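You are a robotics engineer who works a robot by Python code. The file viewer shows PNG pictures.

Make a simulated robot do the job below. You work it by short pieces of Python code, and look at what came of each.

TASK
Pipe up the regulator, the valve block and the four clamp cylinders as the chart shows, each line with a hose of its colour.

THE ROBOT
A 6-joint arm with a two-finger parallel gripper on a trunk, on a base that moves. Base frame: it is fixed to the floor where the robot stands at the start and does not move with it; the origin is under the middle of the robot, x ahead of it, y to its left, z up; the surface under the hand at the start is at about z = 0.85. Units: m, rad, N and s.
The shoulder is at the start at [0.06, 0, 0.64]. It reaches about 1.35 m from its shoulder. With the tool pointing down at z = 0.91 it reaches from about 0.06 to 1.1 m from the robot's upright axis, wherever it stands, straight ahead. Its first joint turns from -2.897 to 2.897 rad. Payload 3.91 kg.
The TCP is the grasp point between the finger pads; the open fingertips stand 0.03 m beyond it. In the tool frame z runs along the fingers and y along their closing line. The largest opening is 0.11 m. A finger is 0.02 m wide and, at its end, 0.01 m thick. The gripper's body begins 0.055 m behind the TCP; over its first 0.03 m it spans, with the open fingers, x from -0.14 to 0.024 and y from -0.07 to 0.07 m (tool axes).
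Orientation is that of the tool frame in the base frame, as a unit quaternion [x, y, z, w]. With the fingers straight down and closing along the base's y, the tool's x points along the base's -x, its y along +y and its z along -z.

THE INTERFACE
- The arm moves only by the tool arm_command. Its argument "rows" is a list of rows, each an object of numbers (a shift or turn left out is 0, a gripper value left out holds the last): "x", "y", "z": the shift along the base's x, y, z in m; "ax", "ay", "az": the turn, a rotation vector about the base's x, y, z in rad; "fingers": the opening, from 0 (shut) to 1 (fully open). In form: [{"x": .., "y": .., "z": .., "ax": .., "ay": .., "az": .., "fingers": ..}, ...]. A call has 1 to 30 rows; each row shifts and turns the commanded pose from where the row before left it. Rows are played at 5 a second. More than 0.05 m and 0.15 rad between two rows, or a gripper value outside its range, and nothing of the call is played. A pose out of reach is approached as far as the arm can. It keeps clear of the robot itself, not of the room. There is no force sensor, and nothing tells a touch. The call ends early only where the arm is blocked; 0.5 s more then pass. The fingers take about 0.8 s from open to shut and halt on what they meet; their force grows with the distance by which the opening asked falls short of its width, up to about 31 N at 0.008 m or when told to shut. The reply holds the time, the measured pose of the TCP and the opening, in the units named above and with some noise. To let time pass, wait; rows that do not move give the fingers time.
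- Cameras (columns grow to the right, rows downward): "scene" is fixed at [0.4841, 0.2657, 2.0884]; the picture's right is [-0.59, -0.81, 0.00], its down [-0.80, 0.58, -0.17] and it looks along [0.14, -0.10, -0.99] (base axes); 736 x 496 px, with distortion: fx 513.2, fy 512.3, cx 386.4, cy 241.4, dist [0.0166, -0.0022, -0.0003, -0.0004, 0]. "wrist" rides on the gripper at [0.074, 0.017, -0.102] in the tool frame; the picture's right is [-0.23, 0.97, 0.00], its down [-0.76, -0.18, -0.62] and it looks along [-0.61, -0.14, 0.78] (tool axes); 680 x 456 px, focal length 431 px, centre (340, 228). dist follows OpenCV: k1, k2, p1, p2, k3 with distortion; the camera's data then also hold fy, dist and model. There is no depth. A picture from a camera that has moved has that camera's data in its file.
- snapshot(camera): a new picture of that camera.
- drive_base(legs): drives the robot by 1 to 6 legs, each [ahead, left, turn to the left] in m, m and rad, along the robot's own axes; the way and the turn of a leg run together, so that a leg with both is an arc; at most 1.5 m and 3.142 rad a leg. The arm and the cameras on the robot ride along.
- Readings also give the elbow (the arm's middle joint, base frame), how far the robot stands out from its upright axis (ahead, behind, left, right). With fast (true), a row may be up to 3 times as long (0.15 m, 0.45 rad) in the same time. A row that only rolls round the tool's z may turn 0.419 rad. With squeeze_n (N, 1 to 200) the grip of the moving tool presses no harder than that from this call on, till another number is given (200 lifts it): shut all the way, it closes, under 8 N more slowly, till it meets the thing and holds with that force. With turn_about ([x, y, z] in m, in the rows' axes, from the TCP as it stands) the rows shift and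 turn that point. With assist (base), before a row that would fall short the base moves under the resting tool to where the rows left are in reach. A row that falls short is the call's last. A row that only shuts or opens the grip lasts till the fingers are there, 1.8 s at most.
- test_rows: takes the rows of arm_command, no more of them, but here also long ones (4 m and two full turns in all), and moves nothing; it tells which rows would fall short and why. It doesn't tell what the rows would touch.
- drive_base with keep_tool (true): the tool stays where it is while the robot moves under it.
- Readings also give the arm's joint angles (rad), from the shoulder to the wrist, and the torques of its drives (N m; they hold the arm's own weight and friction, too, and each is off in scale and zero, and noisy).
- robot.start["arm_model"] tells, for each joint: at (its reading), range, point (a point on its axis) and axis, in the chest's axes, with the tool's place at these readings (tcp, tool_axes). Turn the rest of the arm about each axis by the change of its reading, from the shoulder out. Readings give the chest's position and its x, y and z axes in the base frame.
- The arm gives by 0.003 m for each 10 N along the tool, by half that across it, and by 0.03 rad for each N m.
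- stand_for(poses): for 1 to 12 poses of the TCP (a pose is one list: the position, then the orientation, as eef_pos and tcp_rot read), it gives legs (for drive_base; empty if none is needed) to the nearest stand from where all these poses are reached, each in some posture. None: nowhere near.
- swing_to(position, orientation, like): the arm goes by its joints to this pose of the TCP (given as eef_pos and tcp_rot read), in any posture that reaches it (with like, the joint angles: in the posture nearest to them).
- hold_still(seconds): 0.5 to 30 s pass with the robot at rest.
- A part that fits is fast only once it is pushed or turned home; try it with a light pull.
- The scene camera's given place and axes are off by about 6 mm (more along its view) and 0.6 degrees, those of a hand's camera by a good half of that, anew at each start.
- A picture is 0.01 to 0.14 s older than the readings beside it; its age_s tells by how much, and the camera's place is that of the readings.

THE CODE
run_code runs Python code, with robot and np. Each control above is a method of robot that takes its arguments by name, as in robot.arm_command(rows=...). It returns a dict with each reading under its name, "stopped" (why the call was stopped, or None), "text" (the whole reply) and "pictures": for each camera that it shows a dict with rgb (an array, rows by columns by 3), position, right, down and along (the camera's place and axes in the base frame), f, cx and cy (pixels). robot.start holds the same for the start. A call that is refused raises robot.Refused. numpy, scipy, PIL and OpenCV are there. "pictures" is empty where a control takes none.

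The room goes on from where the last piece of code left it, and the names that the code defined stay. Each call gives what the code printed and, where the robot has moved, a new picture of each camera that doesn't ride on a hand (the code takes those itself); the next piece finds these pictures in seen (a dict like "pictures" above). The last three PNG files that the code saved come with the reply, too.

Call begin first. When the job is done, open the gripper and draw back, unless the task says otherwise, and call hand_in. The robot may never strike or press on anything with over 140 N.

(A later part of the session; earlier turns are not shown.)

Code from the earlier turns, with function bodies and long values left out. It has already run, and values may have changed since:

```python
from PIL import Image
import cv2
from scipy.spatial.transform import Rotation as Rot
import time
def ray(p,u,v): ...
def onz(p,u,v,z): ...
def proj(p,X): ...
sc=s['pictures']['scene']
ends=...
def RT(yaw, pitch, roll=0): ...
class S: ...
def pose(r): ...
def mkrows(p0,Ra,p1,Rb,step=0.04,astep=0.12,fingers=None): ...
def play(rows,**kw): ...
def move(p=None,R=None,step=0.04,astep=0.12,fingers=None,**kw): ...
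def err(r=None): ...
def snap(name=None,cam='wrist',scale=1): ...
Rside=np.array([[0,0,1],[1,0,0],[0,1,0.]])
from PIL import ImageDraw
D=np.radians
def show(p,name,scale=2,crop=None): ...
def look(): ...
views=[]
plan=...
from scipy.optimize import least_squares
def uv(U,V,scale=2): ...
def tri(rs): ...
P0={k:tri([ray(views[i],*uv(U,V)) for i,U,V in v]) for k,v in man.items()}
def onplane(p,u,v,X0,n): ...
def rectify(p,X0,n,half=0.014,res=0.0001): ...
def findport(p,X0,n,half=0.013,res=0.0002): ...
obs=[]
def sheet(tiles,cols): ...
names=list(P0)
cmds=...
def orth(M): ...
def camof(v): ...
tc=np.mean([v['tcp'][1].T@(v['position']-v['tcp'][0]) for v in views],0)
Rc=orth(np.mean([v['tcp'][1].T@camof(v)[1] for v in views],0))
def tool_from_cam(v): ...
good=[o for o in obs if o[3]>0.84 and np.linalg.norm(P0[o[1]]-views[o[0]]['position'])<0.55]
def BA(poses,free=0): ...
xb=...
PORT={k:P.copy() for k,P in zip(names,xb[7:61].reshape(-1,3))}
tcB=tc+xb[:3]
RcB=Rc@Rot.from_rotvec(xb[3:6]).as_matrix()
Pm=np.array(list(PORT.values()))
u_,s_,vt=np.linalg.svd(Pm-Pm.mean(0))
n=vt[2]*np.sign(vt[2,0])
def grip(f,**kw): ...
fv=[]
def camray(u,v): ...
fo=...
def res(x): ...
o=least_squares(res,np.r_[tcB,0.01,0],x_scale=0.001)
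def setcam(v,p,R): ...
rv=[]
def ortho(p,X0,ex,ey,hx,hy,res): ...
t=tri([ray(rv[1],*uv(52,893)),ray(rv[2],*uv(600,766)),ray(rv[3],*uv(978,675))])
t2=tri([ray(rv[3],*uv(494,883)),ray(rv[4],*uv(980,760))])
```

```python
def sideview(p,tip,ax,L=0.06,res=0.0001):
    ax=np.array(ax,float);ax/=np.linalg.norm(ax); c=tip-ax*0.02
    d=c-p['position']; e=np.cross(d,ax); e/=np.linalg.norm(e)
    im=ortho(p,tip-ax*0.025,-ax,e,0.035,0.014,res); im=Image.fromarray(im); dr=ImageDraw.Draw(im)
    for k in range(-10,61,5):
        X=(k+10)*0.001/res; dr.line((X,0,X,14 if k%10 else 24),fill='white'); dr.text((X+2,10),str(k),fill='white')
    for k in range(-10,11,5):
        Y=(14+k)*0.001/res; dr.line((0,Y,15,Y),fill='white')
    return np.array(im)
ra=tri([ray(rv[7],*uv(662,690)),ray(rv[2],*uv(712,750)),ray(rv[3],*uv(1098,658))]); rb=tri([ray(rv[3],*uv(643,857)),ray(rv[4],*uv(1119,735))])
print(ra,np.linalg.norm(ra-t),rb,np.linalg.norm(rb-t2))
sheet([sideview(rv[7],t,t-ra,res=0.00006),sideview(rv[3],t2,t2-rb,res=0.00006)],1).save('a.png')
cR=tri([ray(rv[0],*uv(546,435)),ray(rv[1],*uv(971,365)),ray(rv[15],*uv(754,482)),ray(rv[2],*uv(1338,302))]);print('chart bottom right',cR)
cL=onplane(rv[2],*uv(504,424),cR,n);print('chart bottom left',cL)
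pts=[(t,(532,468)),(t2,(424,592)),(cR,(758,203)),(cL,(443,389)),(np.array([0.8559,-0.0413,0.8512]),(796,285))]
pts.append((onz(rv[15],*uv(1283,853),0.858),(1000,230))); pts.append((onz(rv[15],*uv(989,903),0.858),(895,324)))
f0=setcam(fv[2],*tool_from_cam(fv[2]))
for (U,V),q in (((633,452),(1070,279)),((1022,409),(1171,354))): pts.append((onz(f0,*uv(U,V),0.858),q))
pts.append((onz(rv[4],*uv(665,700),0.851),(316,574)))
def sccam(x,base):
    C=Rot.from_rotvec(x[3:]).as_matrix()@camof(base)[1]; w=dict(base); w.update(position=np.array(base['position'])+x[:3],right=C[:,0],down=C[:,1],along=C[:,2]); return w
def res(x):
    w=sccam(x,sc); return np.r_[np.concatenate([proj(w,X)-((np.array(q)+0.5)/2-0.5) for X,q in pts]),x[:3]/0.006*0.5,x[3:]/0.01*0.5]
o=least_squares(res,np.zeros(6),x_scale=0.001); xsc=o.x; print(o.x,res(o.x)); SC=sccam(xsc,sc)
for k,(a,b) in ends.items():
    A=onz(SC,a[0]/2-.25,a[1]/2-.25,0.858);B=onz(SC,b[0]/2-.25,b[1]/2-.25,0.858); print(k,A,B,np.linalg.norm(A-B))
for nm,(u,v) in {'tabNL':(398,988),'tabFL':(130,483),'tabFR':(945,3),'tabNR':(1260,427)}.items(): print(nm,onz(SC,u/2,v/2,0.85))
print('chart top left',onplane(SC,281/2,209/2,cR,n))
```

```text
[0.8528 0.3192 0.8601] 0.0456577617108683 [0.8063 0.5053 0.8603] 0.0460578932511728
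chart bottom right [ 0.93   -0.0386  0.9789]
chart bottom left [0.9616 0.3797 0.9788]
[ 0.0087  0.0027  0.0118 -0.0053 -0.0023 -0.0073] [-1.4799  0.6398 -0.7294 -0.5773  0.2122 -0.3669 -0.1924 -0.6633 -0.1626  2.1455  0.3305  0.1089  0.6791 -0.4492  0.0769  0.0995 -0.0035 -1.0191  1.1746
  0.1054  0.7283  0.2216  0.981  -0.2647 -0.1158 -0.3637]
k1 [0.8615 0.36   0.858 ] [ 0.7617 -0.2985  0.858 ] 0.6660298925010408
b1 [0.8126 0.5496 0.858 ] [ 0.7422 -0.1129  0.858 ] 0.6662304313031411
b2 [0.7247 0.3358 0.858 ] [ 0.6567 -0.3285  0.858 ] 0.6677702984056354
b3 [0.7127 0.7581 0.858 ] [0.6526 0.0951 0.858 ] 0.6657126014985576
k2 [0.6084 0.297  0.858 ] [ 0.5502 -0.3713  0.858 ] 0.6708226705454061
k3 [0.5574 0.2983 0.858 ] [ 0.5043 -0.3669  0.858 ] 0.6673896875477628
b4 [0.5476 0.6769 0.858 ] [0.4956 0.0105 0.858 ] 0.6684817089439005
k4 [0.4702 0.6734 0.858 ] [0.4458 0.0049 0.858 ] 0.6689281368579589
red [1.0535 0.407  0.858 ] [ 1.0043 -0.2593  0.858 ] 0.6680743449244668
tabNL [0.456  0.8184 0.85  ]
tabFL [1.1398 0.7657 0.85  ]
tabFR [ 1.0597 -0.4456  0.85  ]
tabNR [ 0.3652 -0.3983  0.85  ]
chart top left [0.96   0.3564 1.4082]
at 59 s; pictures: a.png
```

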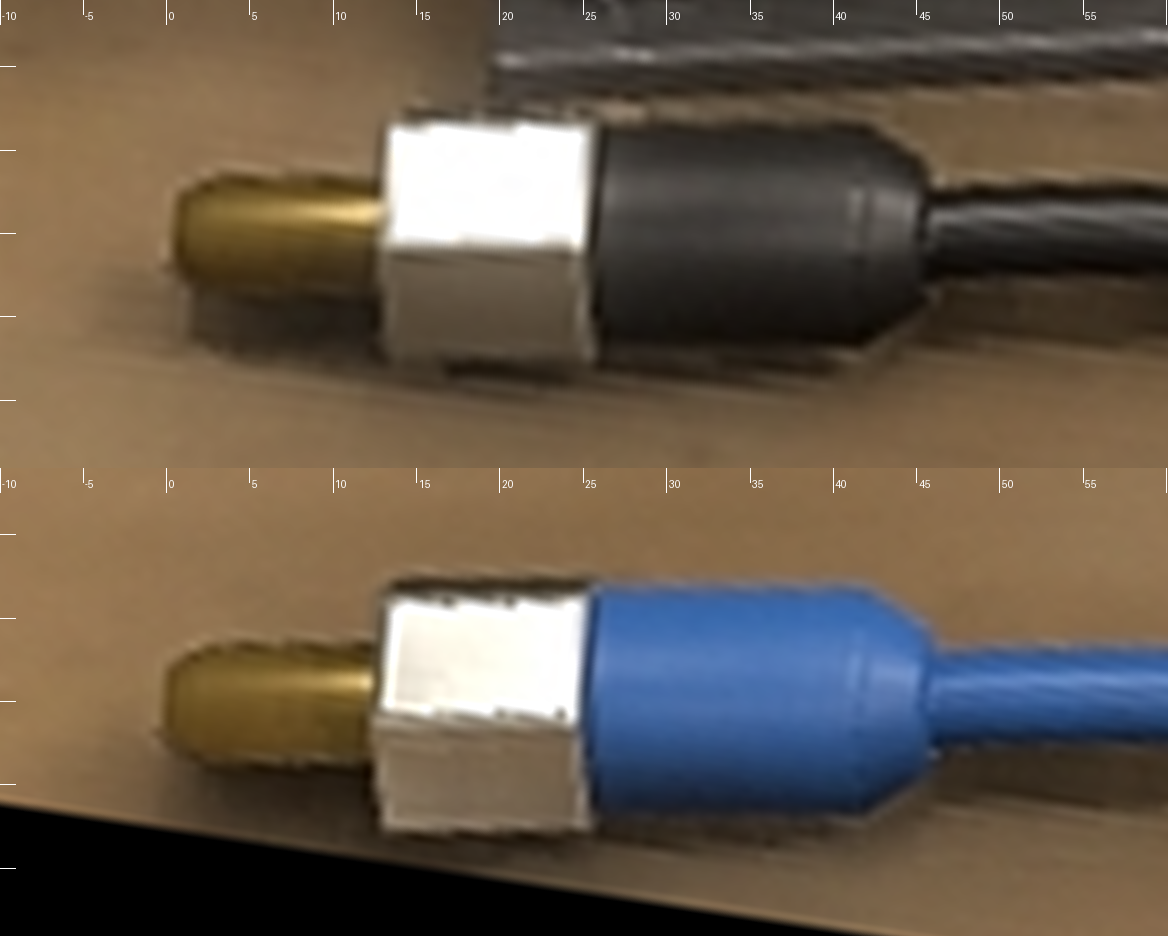

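```python
tcB=np.array([0.0697,0.0143,-0.1022])
def outline(name):
    robot.hold_still(seconds=0.5)
    sp=snap(None,'scene'); w=dict(SC); w['rgb']=sp['rgb']; p,R=pose(S.last)
    up=1 if abs(R[2,1])>0.9 else 0
    e=R[:,1-up]
    im=Image.fromarray(ortho(w,p-0.1*R[:,2],e,R[:,2],0.17,0.15,0.0005)); d=ImageDraw.Draw(im)
    for x in np.arange(-0.16,0.161,0.02):
        for z in np.arange(-0.24,0.041,0.02):
            u,v=(x+0.17)/0.0005,(0.05-z)/0.0005
            d.ellipse((u-1.5,v-1.5,u+1.5,v+1.5),fill='red' if abs(x)<1e-6 or abs(z)<1e-6 else 'yellow')
    return np.array(im)
grip(0.3)
move([0.58,0.1,1.3],RT(0,D(45)))
move([0.57,0.26,1.6],Rside@Rot.from_euler('z',0).as_matrix())
a=outline('a'); print(S.last['joint angles'])
move([0.60,0.26,1.6],RT(0,D(90)))
b=outline('b'); print(S.last['joint angles'])
sheet([a,b],2).save('a.png')
```

```text
[-0.703, -0.098, 0.0, 1.023, -0.951, 0.918, 2.283]
[-0.661, -0.061, 0.0, 0.991, -0.929, 0.883, 0.7]
at 72 s; pictures: scene, a.png
```

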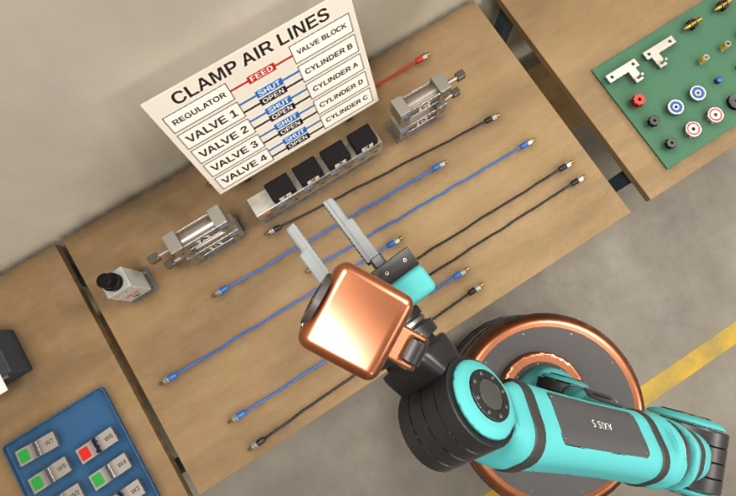

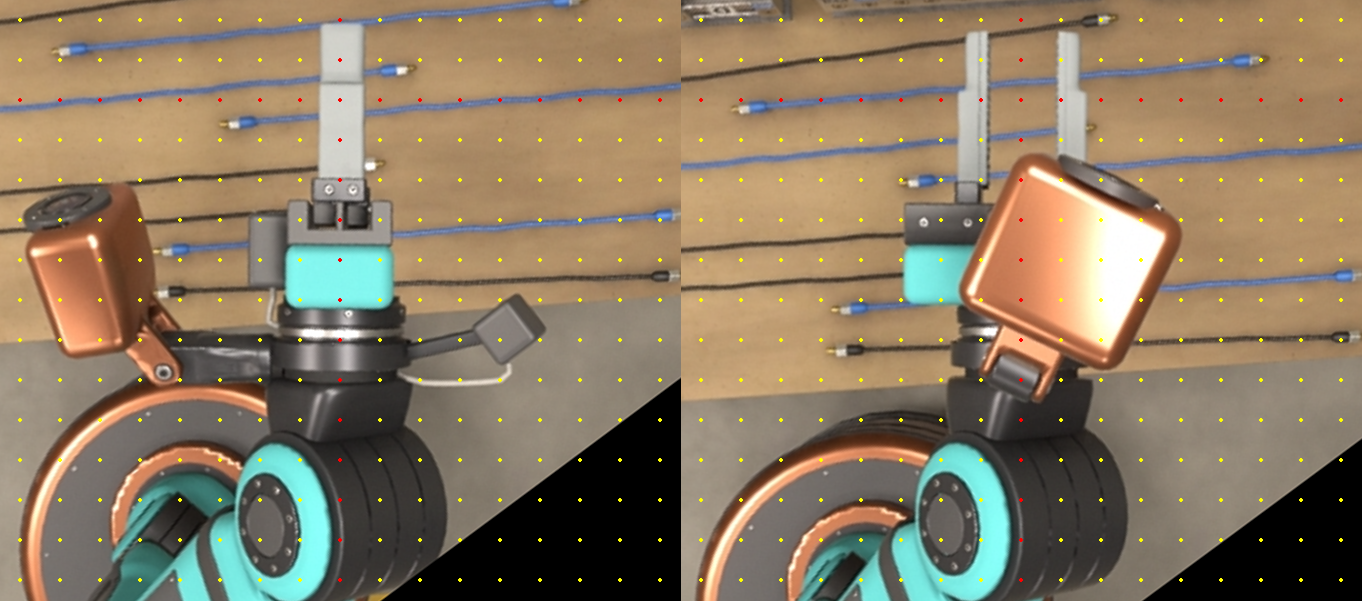

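```python
S.p=S.p+np.array([0.0004,-0.00125,-0.00135]); S.R=Rot.from_rotvec(D([-0.17,0,-0.12])).as_matrix()@S.R
ZT=0.8505; ZP=ZT+0.007
YAW=np.arctan2(n[1],n[0]); n=np.array([np.cos(YAW),np.sin(YAW),0]); eb=np.cross([0,0,1],n); EZ=np.array([0,0,1.])
CORNER=np.array([0.0098,0,0.03])
def look():
    r=robot.snapshot(camera='wrist'); v=dict(r['pictures']['wrist'])
    p,R=tool_from_cam(v)
    w=setcam(v,S.p.copy(),S.R.copy()); w['read']=(p,R); w['cmd']=(S.p.copy(),S.R.copy()); w['eef']=pose(S.last)
    return w
def grasp_pose(tip,psi,th=45,s=0.034,h0=0.0):
    R=RT(psi,D(th)); u=np.array([np.cos(psi),np.sin(psi),0])
    c=np.array(tip)-u*s; c[2]=ZT+h0
    return c-R@CORNER,R
move([0.60,0.05,1.25],RT(0,D(45)))
move([0.66,-0.2,1.1],RT(D(-85),D(45)))
p,R=grasp_pose([0.757,-0.2985,ZP],D(-85),h0=0.04)
move(p,R); robot.hold_still(seconds=0.5); print(S.last['text'])
v=look(); print((v['read'][0]-S.p)*1000); show(v,'v0.png')
```

```text
time: 80.3
eef_pos: [0.7527, -0.2507, 0.9199]
tcp_rot: [0.624, 0.682, -0.259, 0.282]
grip_width: 0.0332
joint angles: [0.155, 0.185, 0.0, 1.742, -0.852, 1.154, 1.667]
joint torques: [-0.88, -31.83, -0.42, -21.42, -1.04, 0.42, 0.2]
elbow: [0.2125, -0.0226, 1.212]
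joints allow a turn about the tool's z of: [1.222, -4.538]
robot x, y, heading: [-0.0003, -0.0024, 0.008]
stands out: [0.82, 0.305, 0.305, 0.317]
chest position: [0.063, 0.0004, 0.6391]
chest axes: [[1.0, 0.0, -0.0038], [0.0, 1.0, 0.0005], [0.0038, -0.0005, 1.0]]
[ 0.2955 -1.7669  1.6649]
at 81 s; pictures: scene, v0.png
```

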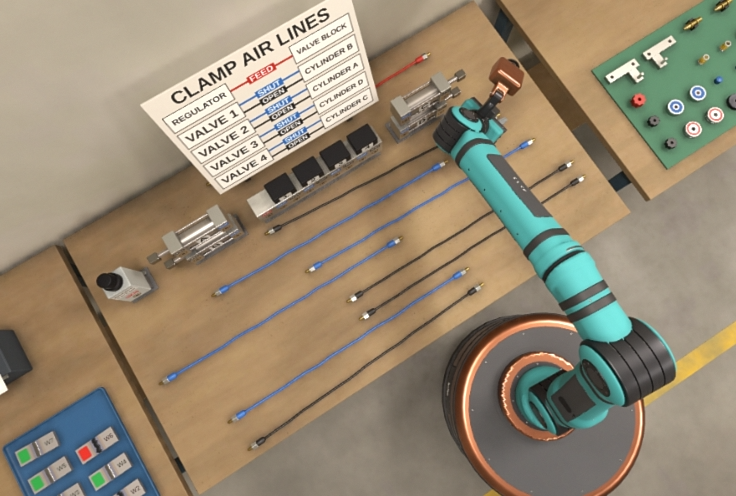

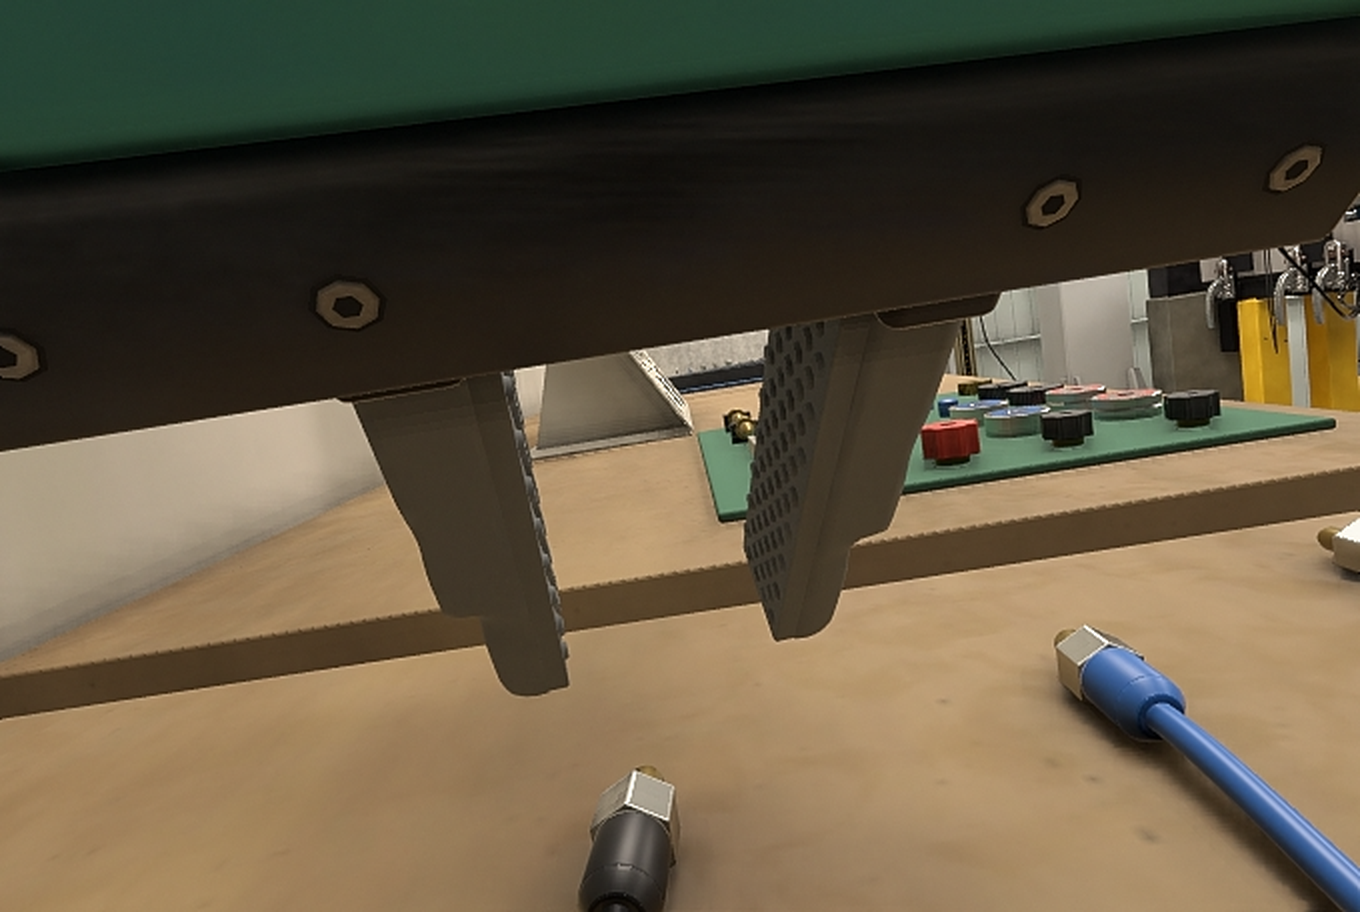

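```python
# plug frame: origin at the tip, x forward (body at negative x), z up
PM=dict(rs=0.0035,rt=0.0022,st=0.0024,s1=0.013,s2=0.025,s3=0.0415,s4=0.046,rn=0.0079,rb=0.00675,re=0.0038)
def plugR(psi,pit,roll): return Rot.from_euler('ZYX',np.stack([psi,-np.asarray(pit),roll],-1)).as_matrix()
def inside(Q,m=0.00025):
    s_=-Q[...,0]; r=np.hypot(Q[...,1],Q[...,2]); g=PM
    rr=np.interp(s_,[0,g['st'],g['s1']],[g['rt'],g['rs'],g['rs']])
    a=(s_>m)&(s_<g['s1']+2*m)&(r<rr-m)
    hx=np.max([np.abs(Q[...,1]*np.cos(t)+Q[...,2]*np.sin(t)) for t in D([30,90,150])],0)
    b=(s_>g['s1']+m)&(s_<g['s2']-m)&(hx<g['rn']*0.866-m)
    rr=np.interp(s_,[g['s2'],g['s3'],g['s4']],[g['rb'],g['rb'],g['re']])
    c=(s_>g['s2']-2*m)&(s_<g['s4']-m)&(r<rr-m)
    d=(s_>g['s4']-2*m)&(s_<0.056)&(r<0.0038)
    return a|b|c|d
def modelpts(cam,T,Rp,width=None,face=None):
    g=PM; c=Rp.T@(cam['position']-T); pts=[];tan=[];wt=[]
    az=np.arctan2(c[2],c[1]); dist=np.hypot(c[1],c[2])
    def circ(s_,r,angs,w):
        for t in angs: pts.append([-s_,r*np.cos(t),r*np.sin(t)]);tan.append([0,-np.sin(t),np.cos(t)]);wt.append(w)
    def sil(r,ss,w):
        al=np.arccos(min(r/dist,1))
        for t in (az-al,az+al):
            for s_ in ss: pts.append([-s_,r*np.cos(t),r*np.sin(t)]);tan.append([1,0,0]);wt.append(w)
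    fs=np.hypot(c[1],c[2])/np.linalg.norm(c+[0.025,0,0])
    sil(g['rb'],np.linspace(0.0265,0.0405,12),fs); sil(g['rs'],np.linspace(0.003,0.012,8),fs)
    circ(g['s2'],g['rb'],az+D(np.linspace(-85,85,25)),1.3)
    if c[0]<-0.1*0.6 and fs<0.8:
        circ(g['s3'],g['rb'],az+np.pi+D(np.linspace(-80,80,19)),0.7)
    else:
        for sg in (-1,1):
            t=az+sg*np.pi/2
            for f in (.2,.4,.6,.8):
                r=g['rb']+(g['re']-g['rb'])*f; pts.append([-(g['s3']+f*(g['s4']-g['s3'])),r*np.cos(t),r*np.sin(t)]); tan.append([g['s4']-g['s3'],(g['rb']-g['re'])*np.cos(t),(g['rb']-g['re'])*np.sin(t)]);wt.append(1)
    if fs<0.5: circ(g['st'],g['rs'],az+D(np.linspace(-70,70,11)),0.7)
    else: circ(0.0002,g['rt']+0.0002,az+D(np.linspace(-60,60,7)),0.7)
    H=[np.array([0,g['rn']*np.cos(t),g['rn']*np.sin(t)]) for t in D(np.arange(7)*60.)]
    for k in range(6):
        nk=(H[k]+H[k+1]); facing=(c-H[k])@nk>0; facing0=(c-H[k])@(H[k]+H[(k-1)%6])>0
        for f in np.linspace(0.12,0.88,7):
            q=H[k]*(1-f)+H[k+1]*f
            if facing: pts.append(q+[-g['s1']-0.0002,0,0]);tan.append(H[k+1]-H[k]);wt.append(1.0)
        if facing or facing0:
            for s_ in np.linspace(0.014,0.024,8): pts.append(H[k]+[-s_,0,0]);tan.append([1,0,0]);wt.append(fs*(0.5 if facing and facing0 else 1))
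    pts=np.array(pts);tan=np.array(tan,float);tan/=np.linalg.norm(tan,axis=1)[:,None];wt=np.array(wt)
    d=c-pts; d/=np.linalg.norm(d,axis=1)[:,None]
    Q=pts[:,None]+d[:,None]*np.arange(0.0005,0.075,0.0005)[None,:,None]
    vis=~inside(Q).any(1)
    if width is not None:
        p,R=cam['tool']; W=(T+Q@Rp.T-p)@R
        ay=np.abs(W[...,1]); vis&=~((np.abs(W[...,0])<0.0108)&(W[...,2]<0.0305)&(ay>width/2-0.0006)&(ay<width/2+0.015)).any(1)
    if face is not None: vis&=((T+pts@Rp.T-face)@n<-0.0005)
    q=proj(cam,T+pts@Rp.T); vis&=(q[:,0]>2)&(q[:,0]<677)&(q[:,1]>2)&(q[:,1]<453)
    return pts[vis],tan[vis],wt[vis]
def grads(cam,sig):
    key=('g',sig)
    if key not in cam:
        I=np.sqrt(cam['rgb'].astype(np.float32)+8)*16
        I=cv2.GaussianBlur(I,(0,0),sig); gx=cv2.Sobel(I,cv2.CV_32F,1,0)/8; gy=cv2.Sobel(I,cv2.CV_32F,0,1)/8
        cam[key]=np.stack([(gx*gx).sum(-1),(gx*gy).sum(-1),(gy*gy).sum(-1)],-1)*sig*sig
    return cam[key]
def escore(cam,T,Rp,mp,sig):
    pts,tan,wt=mp
    X=T[:,None]+np.einsum('bij,nj->bni',Rp,pts); X2=X+np.einsum('bij,nj->bni',Rp,tan)*1e-4
    q=proj(cam,X); t=proj(cam,X2)-q; t/=np.linalg.norm(t,axis=-1,keepdims=True)+1e-12
    G=cv2.remap(grads(cam,sig),q[...,0].astype(np.float32),q[...,1].astype(np.float32),cv2.INTER_LINEAR)
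    nx,ny=-t[...,1],t[...,0]
    gn=np.sqrt(np.maximum(G[...,0]*nx*nx+2*G[...,1]*nx*ny+G[...,2]*ny*ny,0)); gt=np.sqrt(np.maximum(G[...,0]+G[...,2]-gn**2,0))
    e=np.maximum(gn-gt,0)
    return (np.sqrt(e+2)-np.sqrt(2))@wt/wt.sum()
rng=np.random.default_rng(0)
def fitplug(cam,f,x0,sd,prior=None,width=None,face=None,sigs=(2.5,1.5,1.0,0.7),N=500):
    # f: params (B,k) -> T (B,3), R (B,3,3); last param is the roll
    best=None
    for r0 in D([0,15,30,45]):
        x=np.array(x0,float); x[-1]+=r0; C=np.diag(np.r_[sd[:-1],D(7)]**2)
        for sig in sigs:
            T,Rp=f(x[None]); mp=modelpts(cam,T[0],Rp[0],width,face)
            if len(mp[0])<10: return None
            for it in range(5):
                X=rng.multivariate_normal(x,C,N); X[0]=x; T,Rp=f(X); sc_=escore(cam,T,Rp,mp,sig)
                if prior is not None: sc_=sc_-0.02*(((X-x0)[:,:-1]/prior)**2).sum(1)
                i=np.argsort(-sc_)[:N//16]; xm=X[i].mean(0); C=0.25*C+0.75*np.cov(X[i].T)*1.3; x=xm
            C=C*3+np.diag((np.r_[sd[:-1],D(20)]*0.03)**2)
        if best is None or sc_.max()>best[0]: best=(sc_.max(),x)
    T,Rp=f(best[1][None]); return dict(score=best[0],x=best[1],T=T[0],R=Rp[0],width=width,face=face)
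def ftable(X): return np.c_[X[:,0]+0.025*np.cos(X[:,2]),X[:,1]+0.025*np.sin(X[:,2]),np.full(len(X),ZP)],plugR(X[:,2],0*X[:,2],X[:,3])
def fittable(cam,tip,psi,sd=(0.004,0.004,0.12),**kw):
    return fitplug(cam,ftable,[tip[0]-0.025*np.cos(psi),tip[1]-0.025*np.sin(psi),psi,0],np.r_[sd,0],sigs=(4,2.5,1.5,1.0,0.7),**kw)
def overlay(cam,fit,half=55,k=4,extra=(),draw=True):
    T,Rp=fit['T'],fit['R']; c=proj(cam,T-Rp[:,0]*0.025); u0,v0=int(c[0]-half),int(c[1]-half)
    im=Image.fromarray(cam['rgb']).crop((u0,v0,u0+2*half,v0+2*half)).resize((2*half*k,2*half*k),Image.BICUBIC); d=ImageDraw.Draw(im)
    if draw:
        for q in proj(cam,T+modelpts(cam,T,Rp,fit.get('width'),fit.get('face'))[0]@Rp.T):
            U,V=(q[0]-u0+0.5)*k-0.5,(q[1]-v0+0.5)*k-0.5; d.ellipse((U-1,V-1,U+1,V+1),fill=(0,255,0))
    for X,col in extra:
        q=proj(cam,X);U,V=(q[0]-u0+0.5)*k-0.5,(q[1]-v0+0.5)*k-0.5; d.line((U-6,V,U+6,V),fill=col);d.line((U,V-6,U,V+6),fill=col)
    return np.array(im.rotate(180))
t0=time.time(); tiles=[]
for cam,tip,psi in ((v,[0.7617,-0.2985],D(-97)),(v,[0.6567,-0.3285],D(-97)),(f0,[0.7617,-0.2985],D(-97)),(rv[12],[0.7617,-0.2985],D(-97)),(rv[7],t,D(80)),(rv[3],t2,D(80))):
    ft=fittable(cam,tip,psi); print(ft['score'],ft['T'],np.degrees(ft['x'][2:])); tiles.append(overlay(cam,ft))
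print(time.time()-t0); sheet(tiles,3).save('a.png')
```

```text
2.0795359329484757 [ 0.7622 -0.295   0.8575] [-99.0294  28.5239]
1.1540745862190194 [ 0.6659 -0.3193  0.8575] [-92.7264 -19.0474]
2.754202828867197 [ 0.759  -0.2984  0.8575] [-103.5033   11.9108]
2.605382207137072 [ 0.7605 -0.2971  0.8575] [-100.2739   27.5714]
3.165074007800559 [0.8628 0.3633 0.8575] [82.5488 30.6148]
3.1578747799974294 [0.8141 0.5501 0.8575] [83.8224 36.5141]
16.781368494033813
at 81 s; pictures: a.png
```

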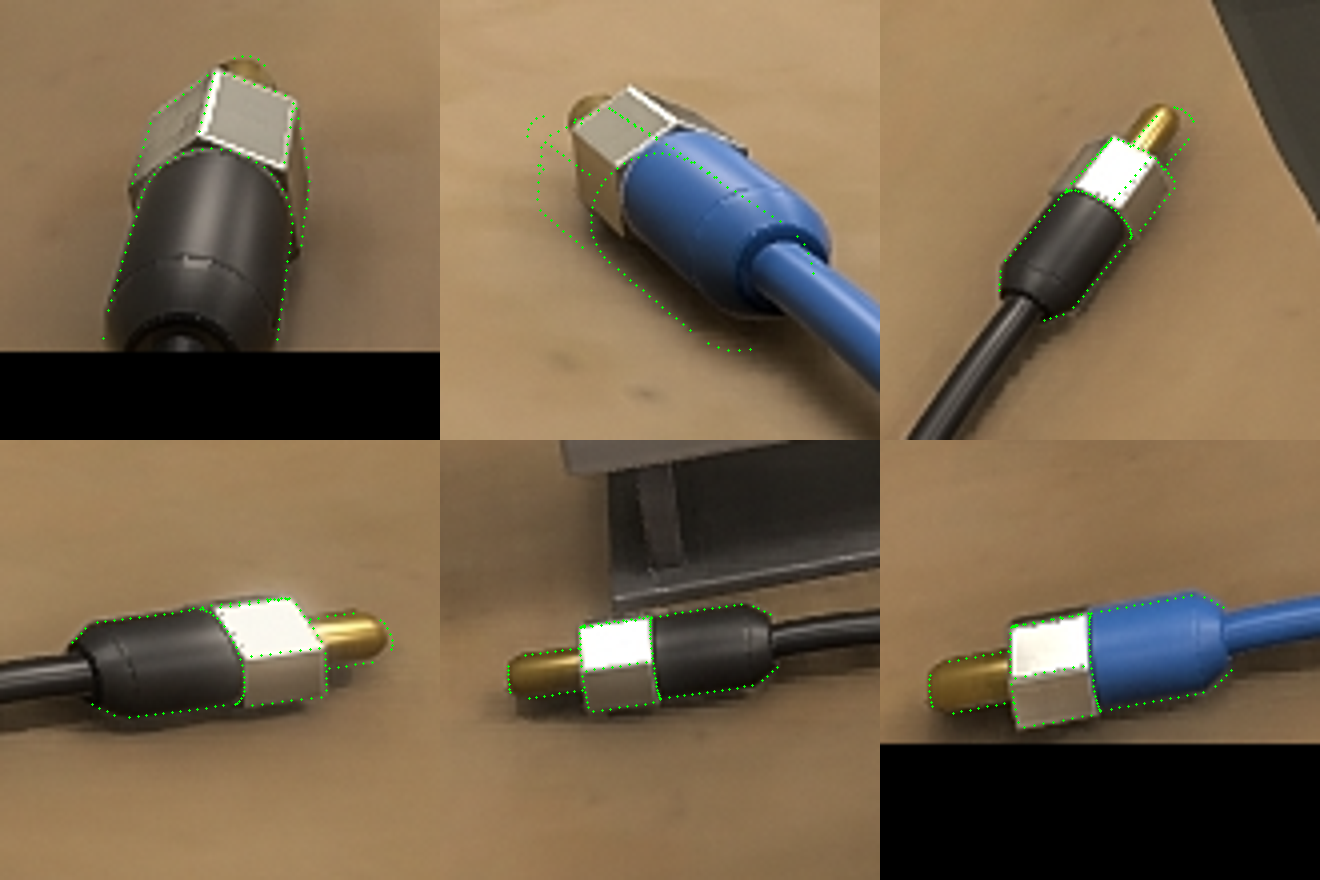

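```python
from scipy.optimize import minimize
def multi(cams,x0,keys=()):
    base=dict(PM)
    def unpack(x):
        for i,k in enumerate(keys): PM[k]=base[k]+x[6+i]*0.001
        Rp=plugR(np.array([x0[3]+x[3]*0.04]),np.array([x0[4]+x[4]*0.04]),np.array([x0[5]+x[5]*0.1]))
        return (np.array(x0[:3])+x[:3]*0.001)[None]+0.025*(Rp[:,:,0]-R00[:,:,0]),Rp
    R00=plugR(np.array([x0[3]]),np.array([x0[4]]),np.array([x0[5]]))
    def cost(x,sig):
        T,Rp=unpack(x); return -sum(escore(c,T,Rp,modelpts(c,T[0],Rp[0]),sig)[0] for c in cams)
    x=np.zeros(6+len(keys))
    for sig in (1.0,0.7):
        o=minimize(cost,x,args=(sig,),method='Nelder-Mead',options=dict(initial_simplex=np.vstack([x,x+0.3*np.eye(len(x))]),maxfev=700 if keys else 300,adaptive=True)); x=o.x
    T,Rp=unpack(x); out=dict(PM); PM.update(base)
    return T[0],np.degrees(Rot.from_matrix(Rp[0]).as_euler('ZYX')),-o.fun/len(cams),{k:round(out[k]*1000,2) for k in keys}
t0=time.time()
print(multi([rv[i] for i in (1,2,3,7,8)],[0.8628,0.3633,0.8578,D(82.5),0,D(31)],('rn','rb','rs','s1','s3','rt')))
print(multi([rv[i] for i in (3,4,5)],[0.8141,0.5501,0.8578,D(83.8),0,D(33)],('rn','rb','rs','s1','s3','rt')))
print(multi([rv[i] for i in (12,13,15)],[0.7605,-0.2971,0.8578,D(-100),0,D(30)]))
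print(time.time()-t0)
```

```text
(array([0.8616, 0.3633, 0.8582]), array([83.4609, -1.1106, 31.1185]), np.float64(2.896012527104927), {'rn': np.float64(7.68), 'rb': np.float64(6.76), 'rs': np.float64(2.96), 's1': np.float64(12.63), 's3': np.float64(41.79), 'rt': np.float64(2.56)})
(array([0.8137, 0.5503, 0.8572]), array([84.6197,  0.8872, 35.9712]), np.float64(2.820457189761649), {'rn': np.float64(7.75), 'rb': np.float64(6.6), 'rs': np.float64(2.81), 's1': np.float64(13.21), 's3': np.float64(41.64), 'rt': np.float64(2.45)})
Traceback (most recent call last):
  File "code17", line 14, in multi
    o=minimize(cost,x,args=(sig,),method='Nelder-Mead',options=dict(initial_simplex=np.vstack([x,x+0.3*np.eye(len(x))]),maxfev=700 if keys else 300,adaptive=True)); x=o.x
  File "code17", line 11, in cost
    T,Rp=unpack(x); return -sum(escore(c,T,Rp,modelpts(c,T[0],Rp[0]),sig)[0] for c in cams)
                            ~~~^^^^^^^^^^^^^^^^^^^^^^^^^^^^^^^^^^^^^^^^^^^^^^^^^^^^^^^^^^^^
  File "code17", line 11, in <genexpr>
    T,Rp=unpack(x); return -sum(escore(c,T,Rp,modelpts(c,T[0],Rp[0]),sig)[0] for c in cams)
                                ~~~~~~^^^^^^^^^^^^^^^^^^^^^^^^^^^^^^^^^^^
  File "code16", line 65, in escore
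    G=cv2.remap(grads(cam,sig),q[...,0].astype(np.float32),q[...,1].astype(np.float32),cv2.INTER_LINEAR)
cv2.error: OpenCV(4.12.0) /io/opencv/modules/imgproc/src/imgwarp.cpp:1703: error: (-215:Assertion failed) !_map1.empty() in function 'remap'
at 81 s; pictures: none, as the robot has not moved
```

```python
PM.update(rn=0.0078,rb=0.0067,rs=0.0033,rt=0.0023); ZP=0.8577
def sgm(x): return 1/(1+np.exp(-np.clip(x,-30,30)))
def cmaps(cam,col,sig):
    key=('c',col,sig)
    if key not in cam:
        I=cam['rgb'].astype(np.float32); r,g,b=I[...,0],I[...,1],I[...,2]; sm=r+g+b+20
        warm=(r-b)/sm
        if col=='b': B=sgm((-warm-0.10)/0.03)
        elif col=='r': B=sgm(((r-g)/sm-0.25)/0.03)
        else: B=sgm((0.10-warm)/0.015)*sgm((warm+0.08)/0.02)*sgm((85-g)/10)
        N_=sgm((0.125-warm)/0.02)*sgm((warm+0.06)/0.02)*sgm((g-85)/12)
        Y=sgm(((g-b)/sm-0.17)/0.02)
        cam[key]=cv2.GaussianBlur(np.stack([B,N_,Y],-1).astype(np.float32),(0,0),sig)
    return cam[key]
def regionpts(cam,T,Rp):
    g=PM; c=Rp.T@(cam['position']-T); az=np.arctan2(c[2],c[1]); P=[];W=[]
    def add(ss,r,angs,w):
        k=len(ss)*len(angs)
        for s_ in ss:
            for t in angs: P.append([-s_,r*np.cos(az+D(t)),r*np.sin(az+D(t))]);W.append(np.array(w)/k)
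    add([0.027,0.031,0.035,0.039],g['rb'],[-55,-25,0,25,55],[1,0,0])
    add([0.0435],0.0052,[-55,-25,0,25,55],[0.3,0,0])
    add([0.050,0.054],0.003,[0],[0.15,0,0])
    add([0.028,0.033,0.038,0.042],0.009,[-90,90],[-0.6,0,0])
    add([0.015,0.019,0.023],0.007,[-50,-20,20,50],[-0.7,0.8,0])
    add([0.003,0.005],0.0033,[-20,20],[-0.1,-0.1,0.15])
    return np.array(P),np.array(W)
def rscore(cam,T,Rp,rp,col,sig):
    q=proj(cam,T[:,None]+np.einsum('bij,nj->bni',Rp,rp[0]))
    G=cv2.remap(cmaps(cam,col,sig),q[...,0].astype(np.float32),q[...,1].astype(np.float32),cv2.INTER_LINEAR)
    return (G*rp[1]).sum((1,2))
def coarse(cam,f,x0,sd,col,N=1500):
    x=np.array(x0,float); C=np.diag(np.r_[sd[:-1],1e-4]**2)
    for sig in (4,3,2,2,1.5,1.5):
        T,Rp=f(x[None]); rp=regionpts(cam,T[0],Rp[0])
        X=rng.multivariate_normal(x,C,N); T,Rp=f(X); sc_=rscore(cam,T,Rp,rp,col,sig)-0.01*(((X-x0)[:,:-1]/sd[:-1])**2).sum(1)
        i=np.argsort(-sc_)[:N//30]; x=X[i].mean(0); C=0.1*C+1.3*np.cov(X[i].T)
    return x,sc_.max()
def fittable(cam,tip,psi,col,sd=(0.006,0.006,0.2),**kw):
    x,cs=coarse(cam,ftable,np.array([tip[0]-0.025*np.cos(psi),tip[1]-0.025*np.sin(psi),psi,0]),np.r_[sd,0],col)
    ft=fitplug(cam,ftable,x,np.array([0.0008,0.0008,0.04,0]),sigs=(1.5,1.0,0.7),N=320,**kw); ft['cs']=cs; ft['psi']=ft['x'][2]; return ft
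p,R=grasp_pose([0.761,-0.296,ZP],D(-90),th=25,h0=0.04)
move(p,R); robot.hold_still(seconds=0.5); v2=look(); print((v2['read'][0]-S.p)*1000,(v2['eef'][0]-S.p)*1000)
t0=time.time(); tiles=[]
for cam,tip,psi,col in ((v,[0.7617,-0.2985],D(-97),'k'),(v,[0.6567,-0.3285],D(-97),'b'),(f0,[0.7617,-0.2985],D(-97),'k'),(v2,[0.7617,-0.2985],D(-97),'k'),(v2,[0.6567,-0.3285],D(-97),'b'),(f0,[0.6567,-0.3285],D(-97),'b')):
    ft=fittable(cam,tip,psi,col); print(ft['cs'],ft['score'],ft['T'],np.degrees(ft['x'][2:])); tiles.append(overlay(cam,ft))
print(time.time()-t0); sheet(tiles,3).save('a.png')
```

```text
[-0.0261 -1.5138  0.6778] [ 0.6    -0.1967  0.3691]
1.3815723523603645 2.0238723197431385 [ 0.7622 -0.2947  0.8577] [-98.9142  28.604 ]
1.6666974002982673 2.0898817637452365 [ 0.6591 -0.3223  0.8577] [-96.0483  29.9858]
1.5063838743513946 2.752813274127731 [ 0.7593 -0.2984  0.8577] [-102.8959   12.7028]
1.723485945806007 2.6905908822473563 [ 0.7617 -0.2964  0.8577] [-98.1621  28.14  ]
1.882133870245906 1.9829751946084098 [ 0.6568 -0.3259  0.8577] [-96.2143  27.1019]
2.023442719645468 2.142407313346967 [ 0.6576 -0.3289  0.8577] [-93.991  -18.2823]
8.143278121948242
at 82 s; pictures: scene, a.png
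```

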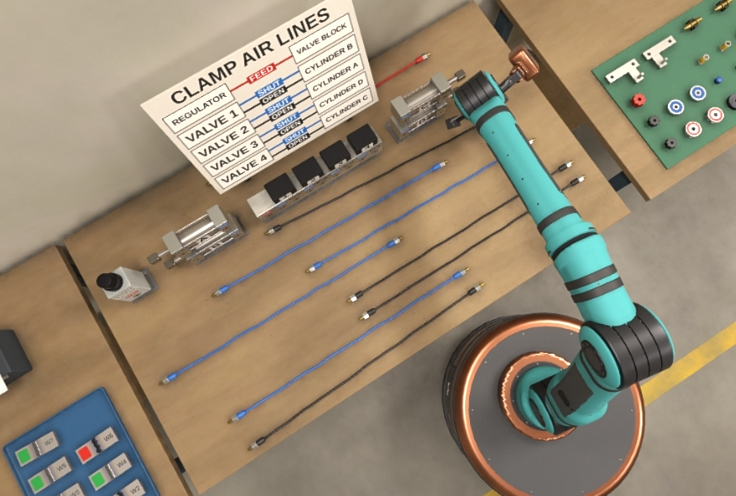

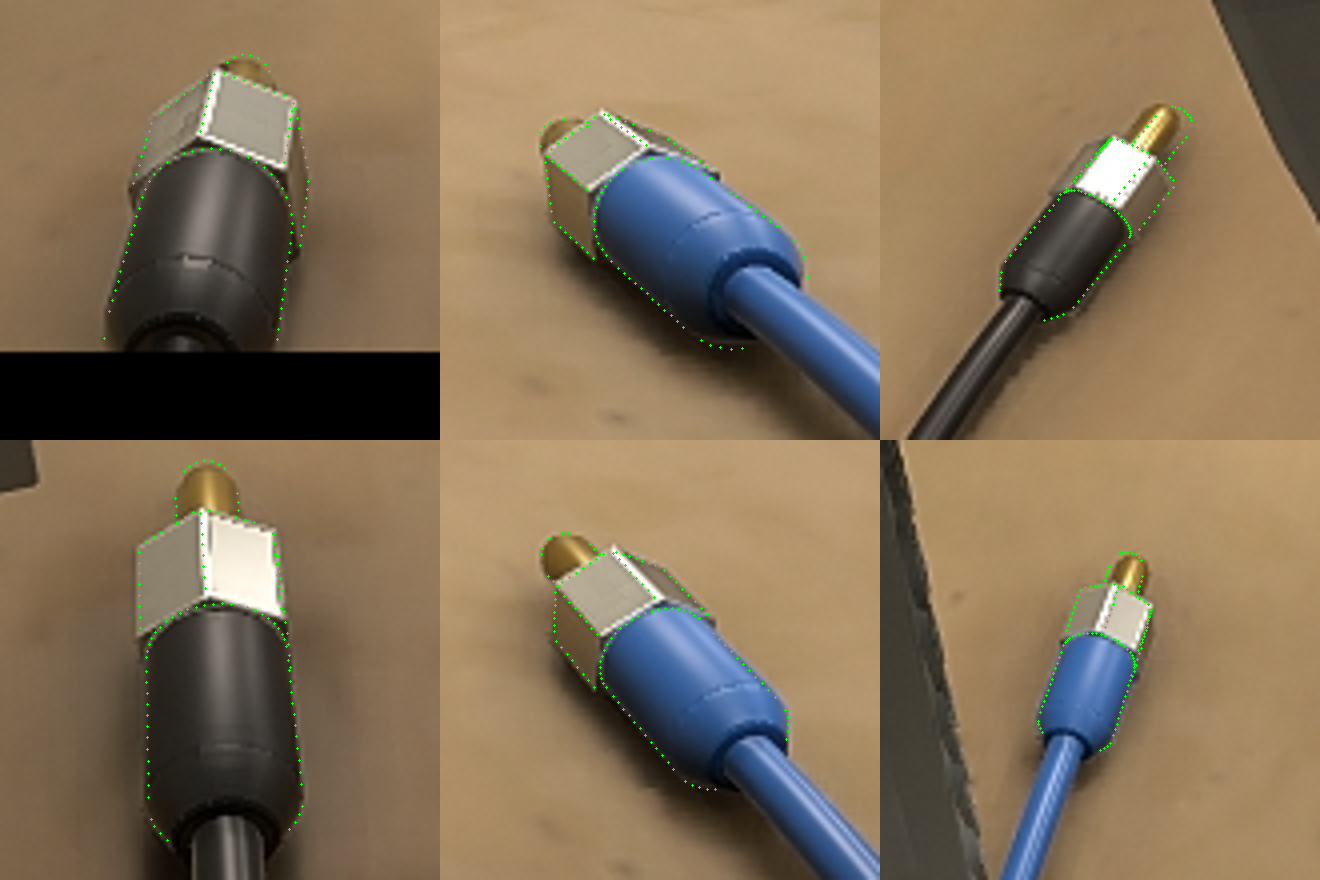

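```python
gp=np.array([0.7612,-0.2975,ZP])-0.034*np.array([np.cos(D(-98.5)),np.sin(D(-98.5)),0])
psi=D(-92); tipv=gp+0.034*np.array([np.cos(psi),np.sin(psi),0])
tiles=[]
move(*grasp_pose(tipv,psi,45,h0=0.03))
for h in (0.012,0.004,0.001,-0.001,-0.0025):
    move(*grasp_pose(tipv,psi,45,h0=h),step=0.005); robot.hold_still(seconds=0.5); c=look()
    ft=fittable(c,[0.7612,-0.2975],D(-98.5),'k',sd=(0.003,0.003,0.05),width=0.033)
    print(h,(c['read'][0]-S.p)*1000,(c['eef'][0]-S.p)*1000,ft['T'],np.degrees(ft['x'][2:]),S.last['joint torques']); tiles.append(overlay(c,ft))
move(*grasp_pose(tipv,psi,45,h0=0.001),step=0.005)
sheet(tiles,3).save('a.png'); show(c,'v0.png')
```

```text
0.012 [-1.309   0.0305  2.4789] [-0.724  -0.0014  0.1572] [ 0.762  -0.2937  0.8577] [-99.299   33.3426] [-1.48, -35.78, -0.39, -21.22, -1.01, 0.5, 0.19]
0.004 [-0.3451 -1.1696  0.7083] [ 0.376  -1.4014  0.5572] [ 0.7621 -0.295   0.8577] [-98.7395  26.4392] [-1.51, -35.12, -0.53, -20.95, -1.04, 0.51, 0.2]
0.001 [ 0.5747 -3.0734  0.1001] [-0.624   0.9986  1.7572] [ 0.762  -0.2929  0.8577] [-99.4348  25.9253] [-1.7, -35.5, -0.11, -20.78, -1.07, 0.52, 0.22]
-0.001 [ 0.2782 -1.2833  0.6718] [ 1.776  -0.4014  1.7572] [ 0.7625 -0.2917  0.8577] [-99.0869  25.2354] [-0.52, -36.5, -0.39, -21.56, -1.04, 0.63, 0.16]
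-0.0025 [-0.7193 -0.9351  2.5976] [-0.624  -0.5014  2.6572] [ 0.7632 -0.2859  0.8577] [-99.3989 -30.7342] [-2.32, -33.3, 0.14, -19.41, -0.61, 0.35, 0.3]
at 91 s; pictures: scene, a.png, v0.png
```

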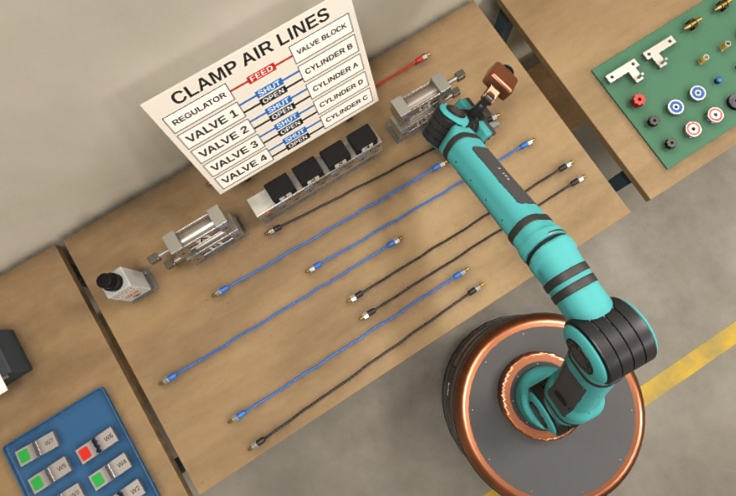

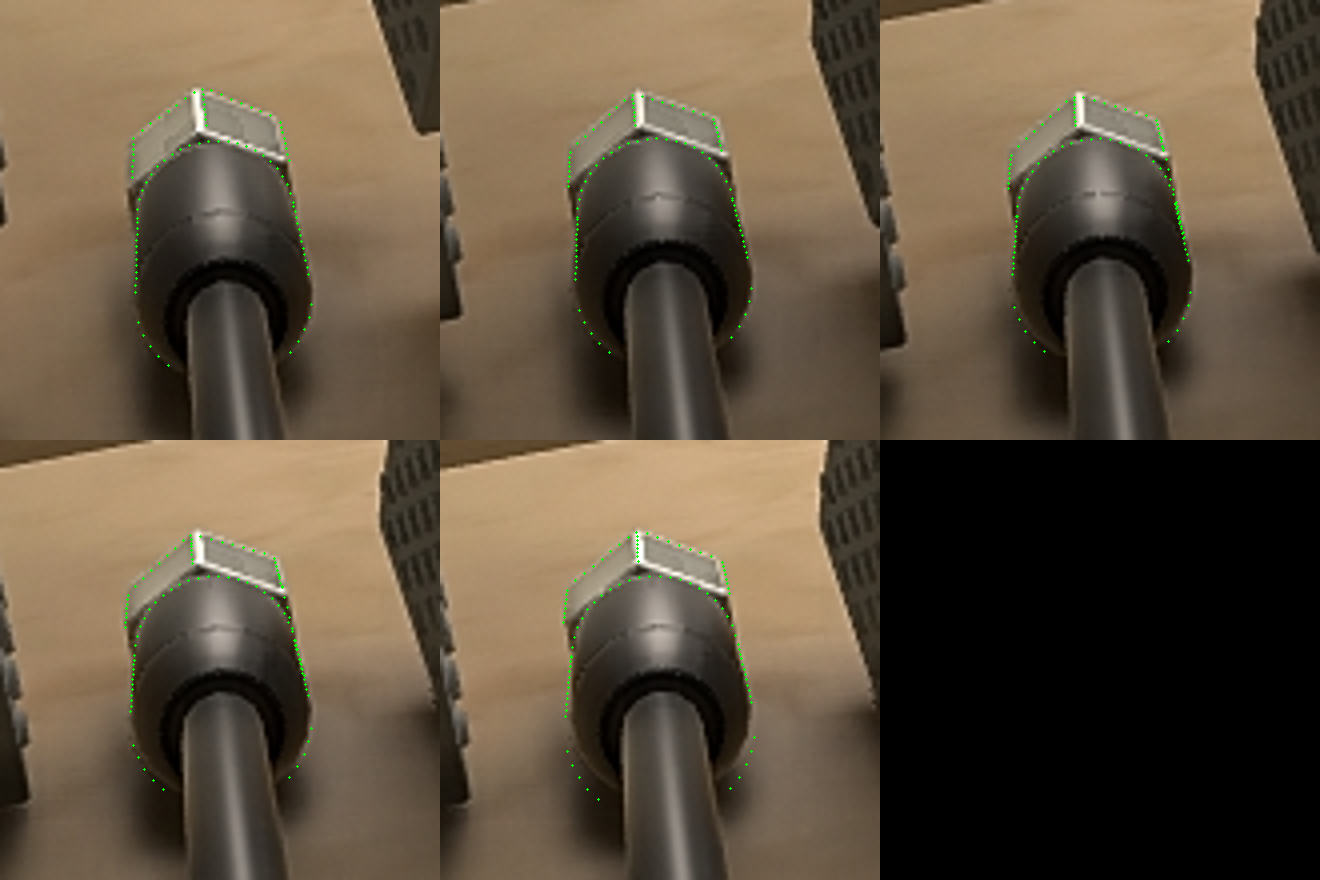

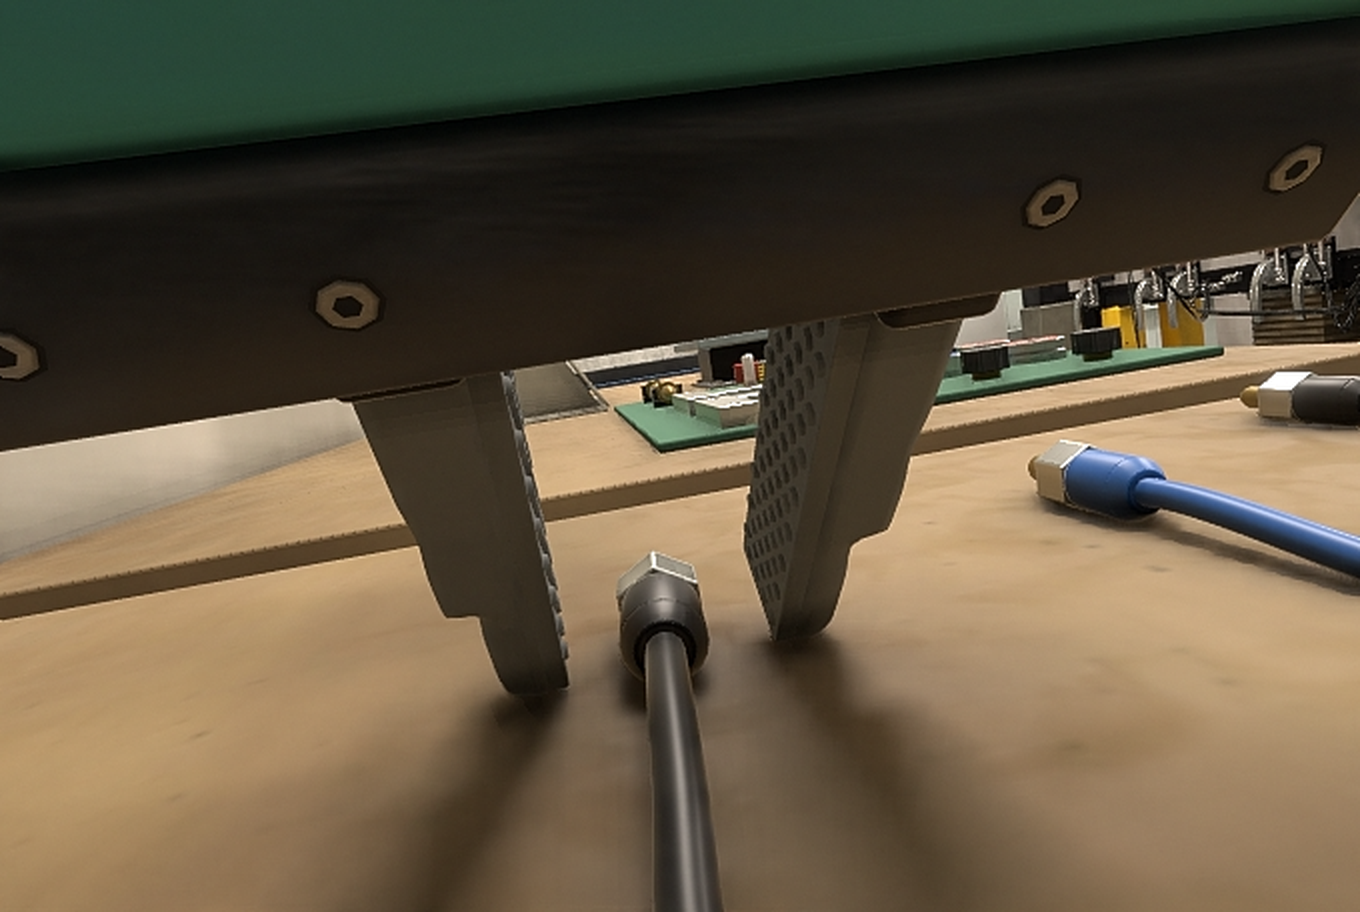

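```python
def handframe(th=45):
    # nominal plug frame in the tool frame: x forward, z up; origin at the fingers' low corner
    return RT(0,D(th)).T
def fithand(cam,col,x0=None,th=45,sd=(0.004,0.0003,0.002,0.01,0.05),prior=(0.02,0.0015,0.02,0.03,0.3),face=None,docoarse=True):
    p,R=cam['tool']; F=R@handframe(th); O=p+R@CORNER
    def f(X):
        Rl=plugR(X[:,3],X[:,4],X[:,5]); T=X[:,:3]+0.030*Rl[:,:,0]
        return O+T@F.T,F@Rl
    x=np.array([0.004,0,0.007,0,0,0]) if x0 is None else np.array(x0)
    sd=np.r_[sd,0]
    w=S.last['grip_width']+0.001
    if docoarse:
        xc,_=coarse(cam,f,x,sd*np.array([0.3,1,1,1,0.3,1]),col); x[2]=xc[2]
    ft=fitplug(cam,f,x,sd*np.array([1,1,0.6,1,1,1]),prior=np.array(prior),width=w,face=face,sigs=(2.0,1.3,0.9,0.7,0.7),N=640)
    ft['Tt']=R.T@(ft['T']-p); ft['Rt']=R.T@ft['R']; ft['th']=th
    x=ft['x']; ft['txt']='score %.2f  s30 fwd %.1f lat %.1f up %.1f | yaw %.1f pitch %.1f roll %.0f | tip %s'%(ft['score'],*(x[:3]*1000),*np.degrees(x[3:]),np.round(F.T@(ft['T']-O)*1000,1))
    return ft
move(*grasp_pose(tipv,psi,45,h0=0.0),step=0.005)
r=grip(0); print(r['grip_width']); robot.hold_still(seconds=0.5); c1=look(); h1=fithand(c1,'k'); print(h1['txt'])
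move(S.p+[-0.02,0,0.06],step=0.02); robot.hold_still(seconds=0.5); c2=look(); h2=fithand(c2,'k'); print(h2['txt'],S.last['grip_width'])
sheet([overlay(c1,h1,42,8),overlay(c2,h2,42,8)],2).save('a.png'); show(c2,'v0.png',1.5)
```

```text
0.015
score 1.88  s30 fwd 4.5 lat -0.2 up 5.7 | yaw -0.8 pitch 0.7 roll 36 | tip [34.5 -0.6  6.1]
score 2.27  s30 fwd 2.7 lat -0.1 up 6.0 | yaw -0.9 pitch 2.2 roll 35 | tip [32.6 -0.6  7.2] 0.015
at 94 s; pictures: scene, a.png, v0.png
```

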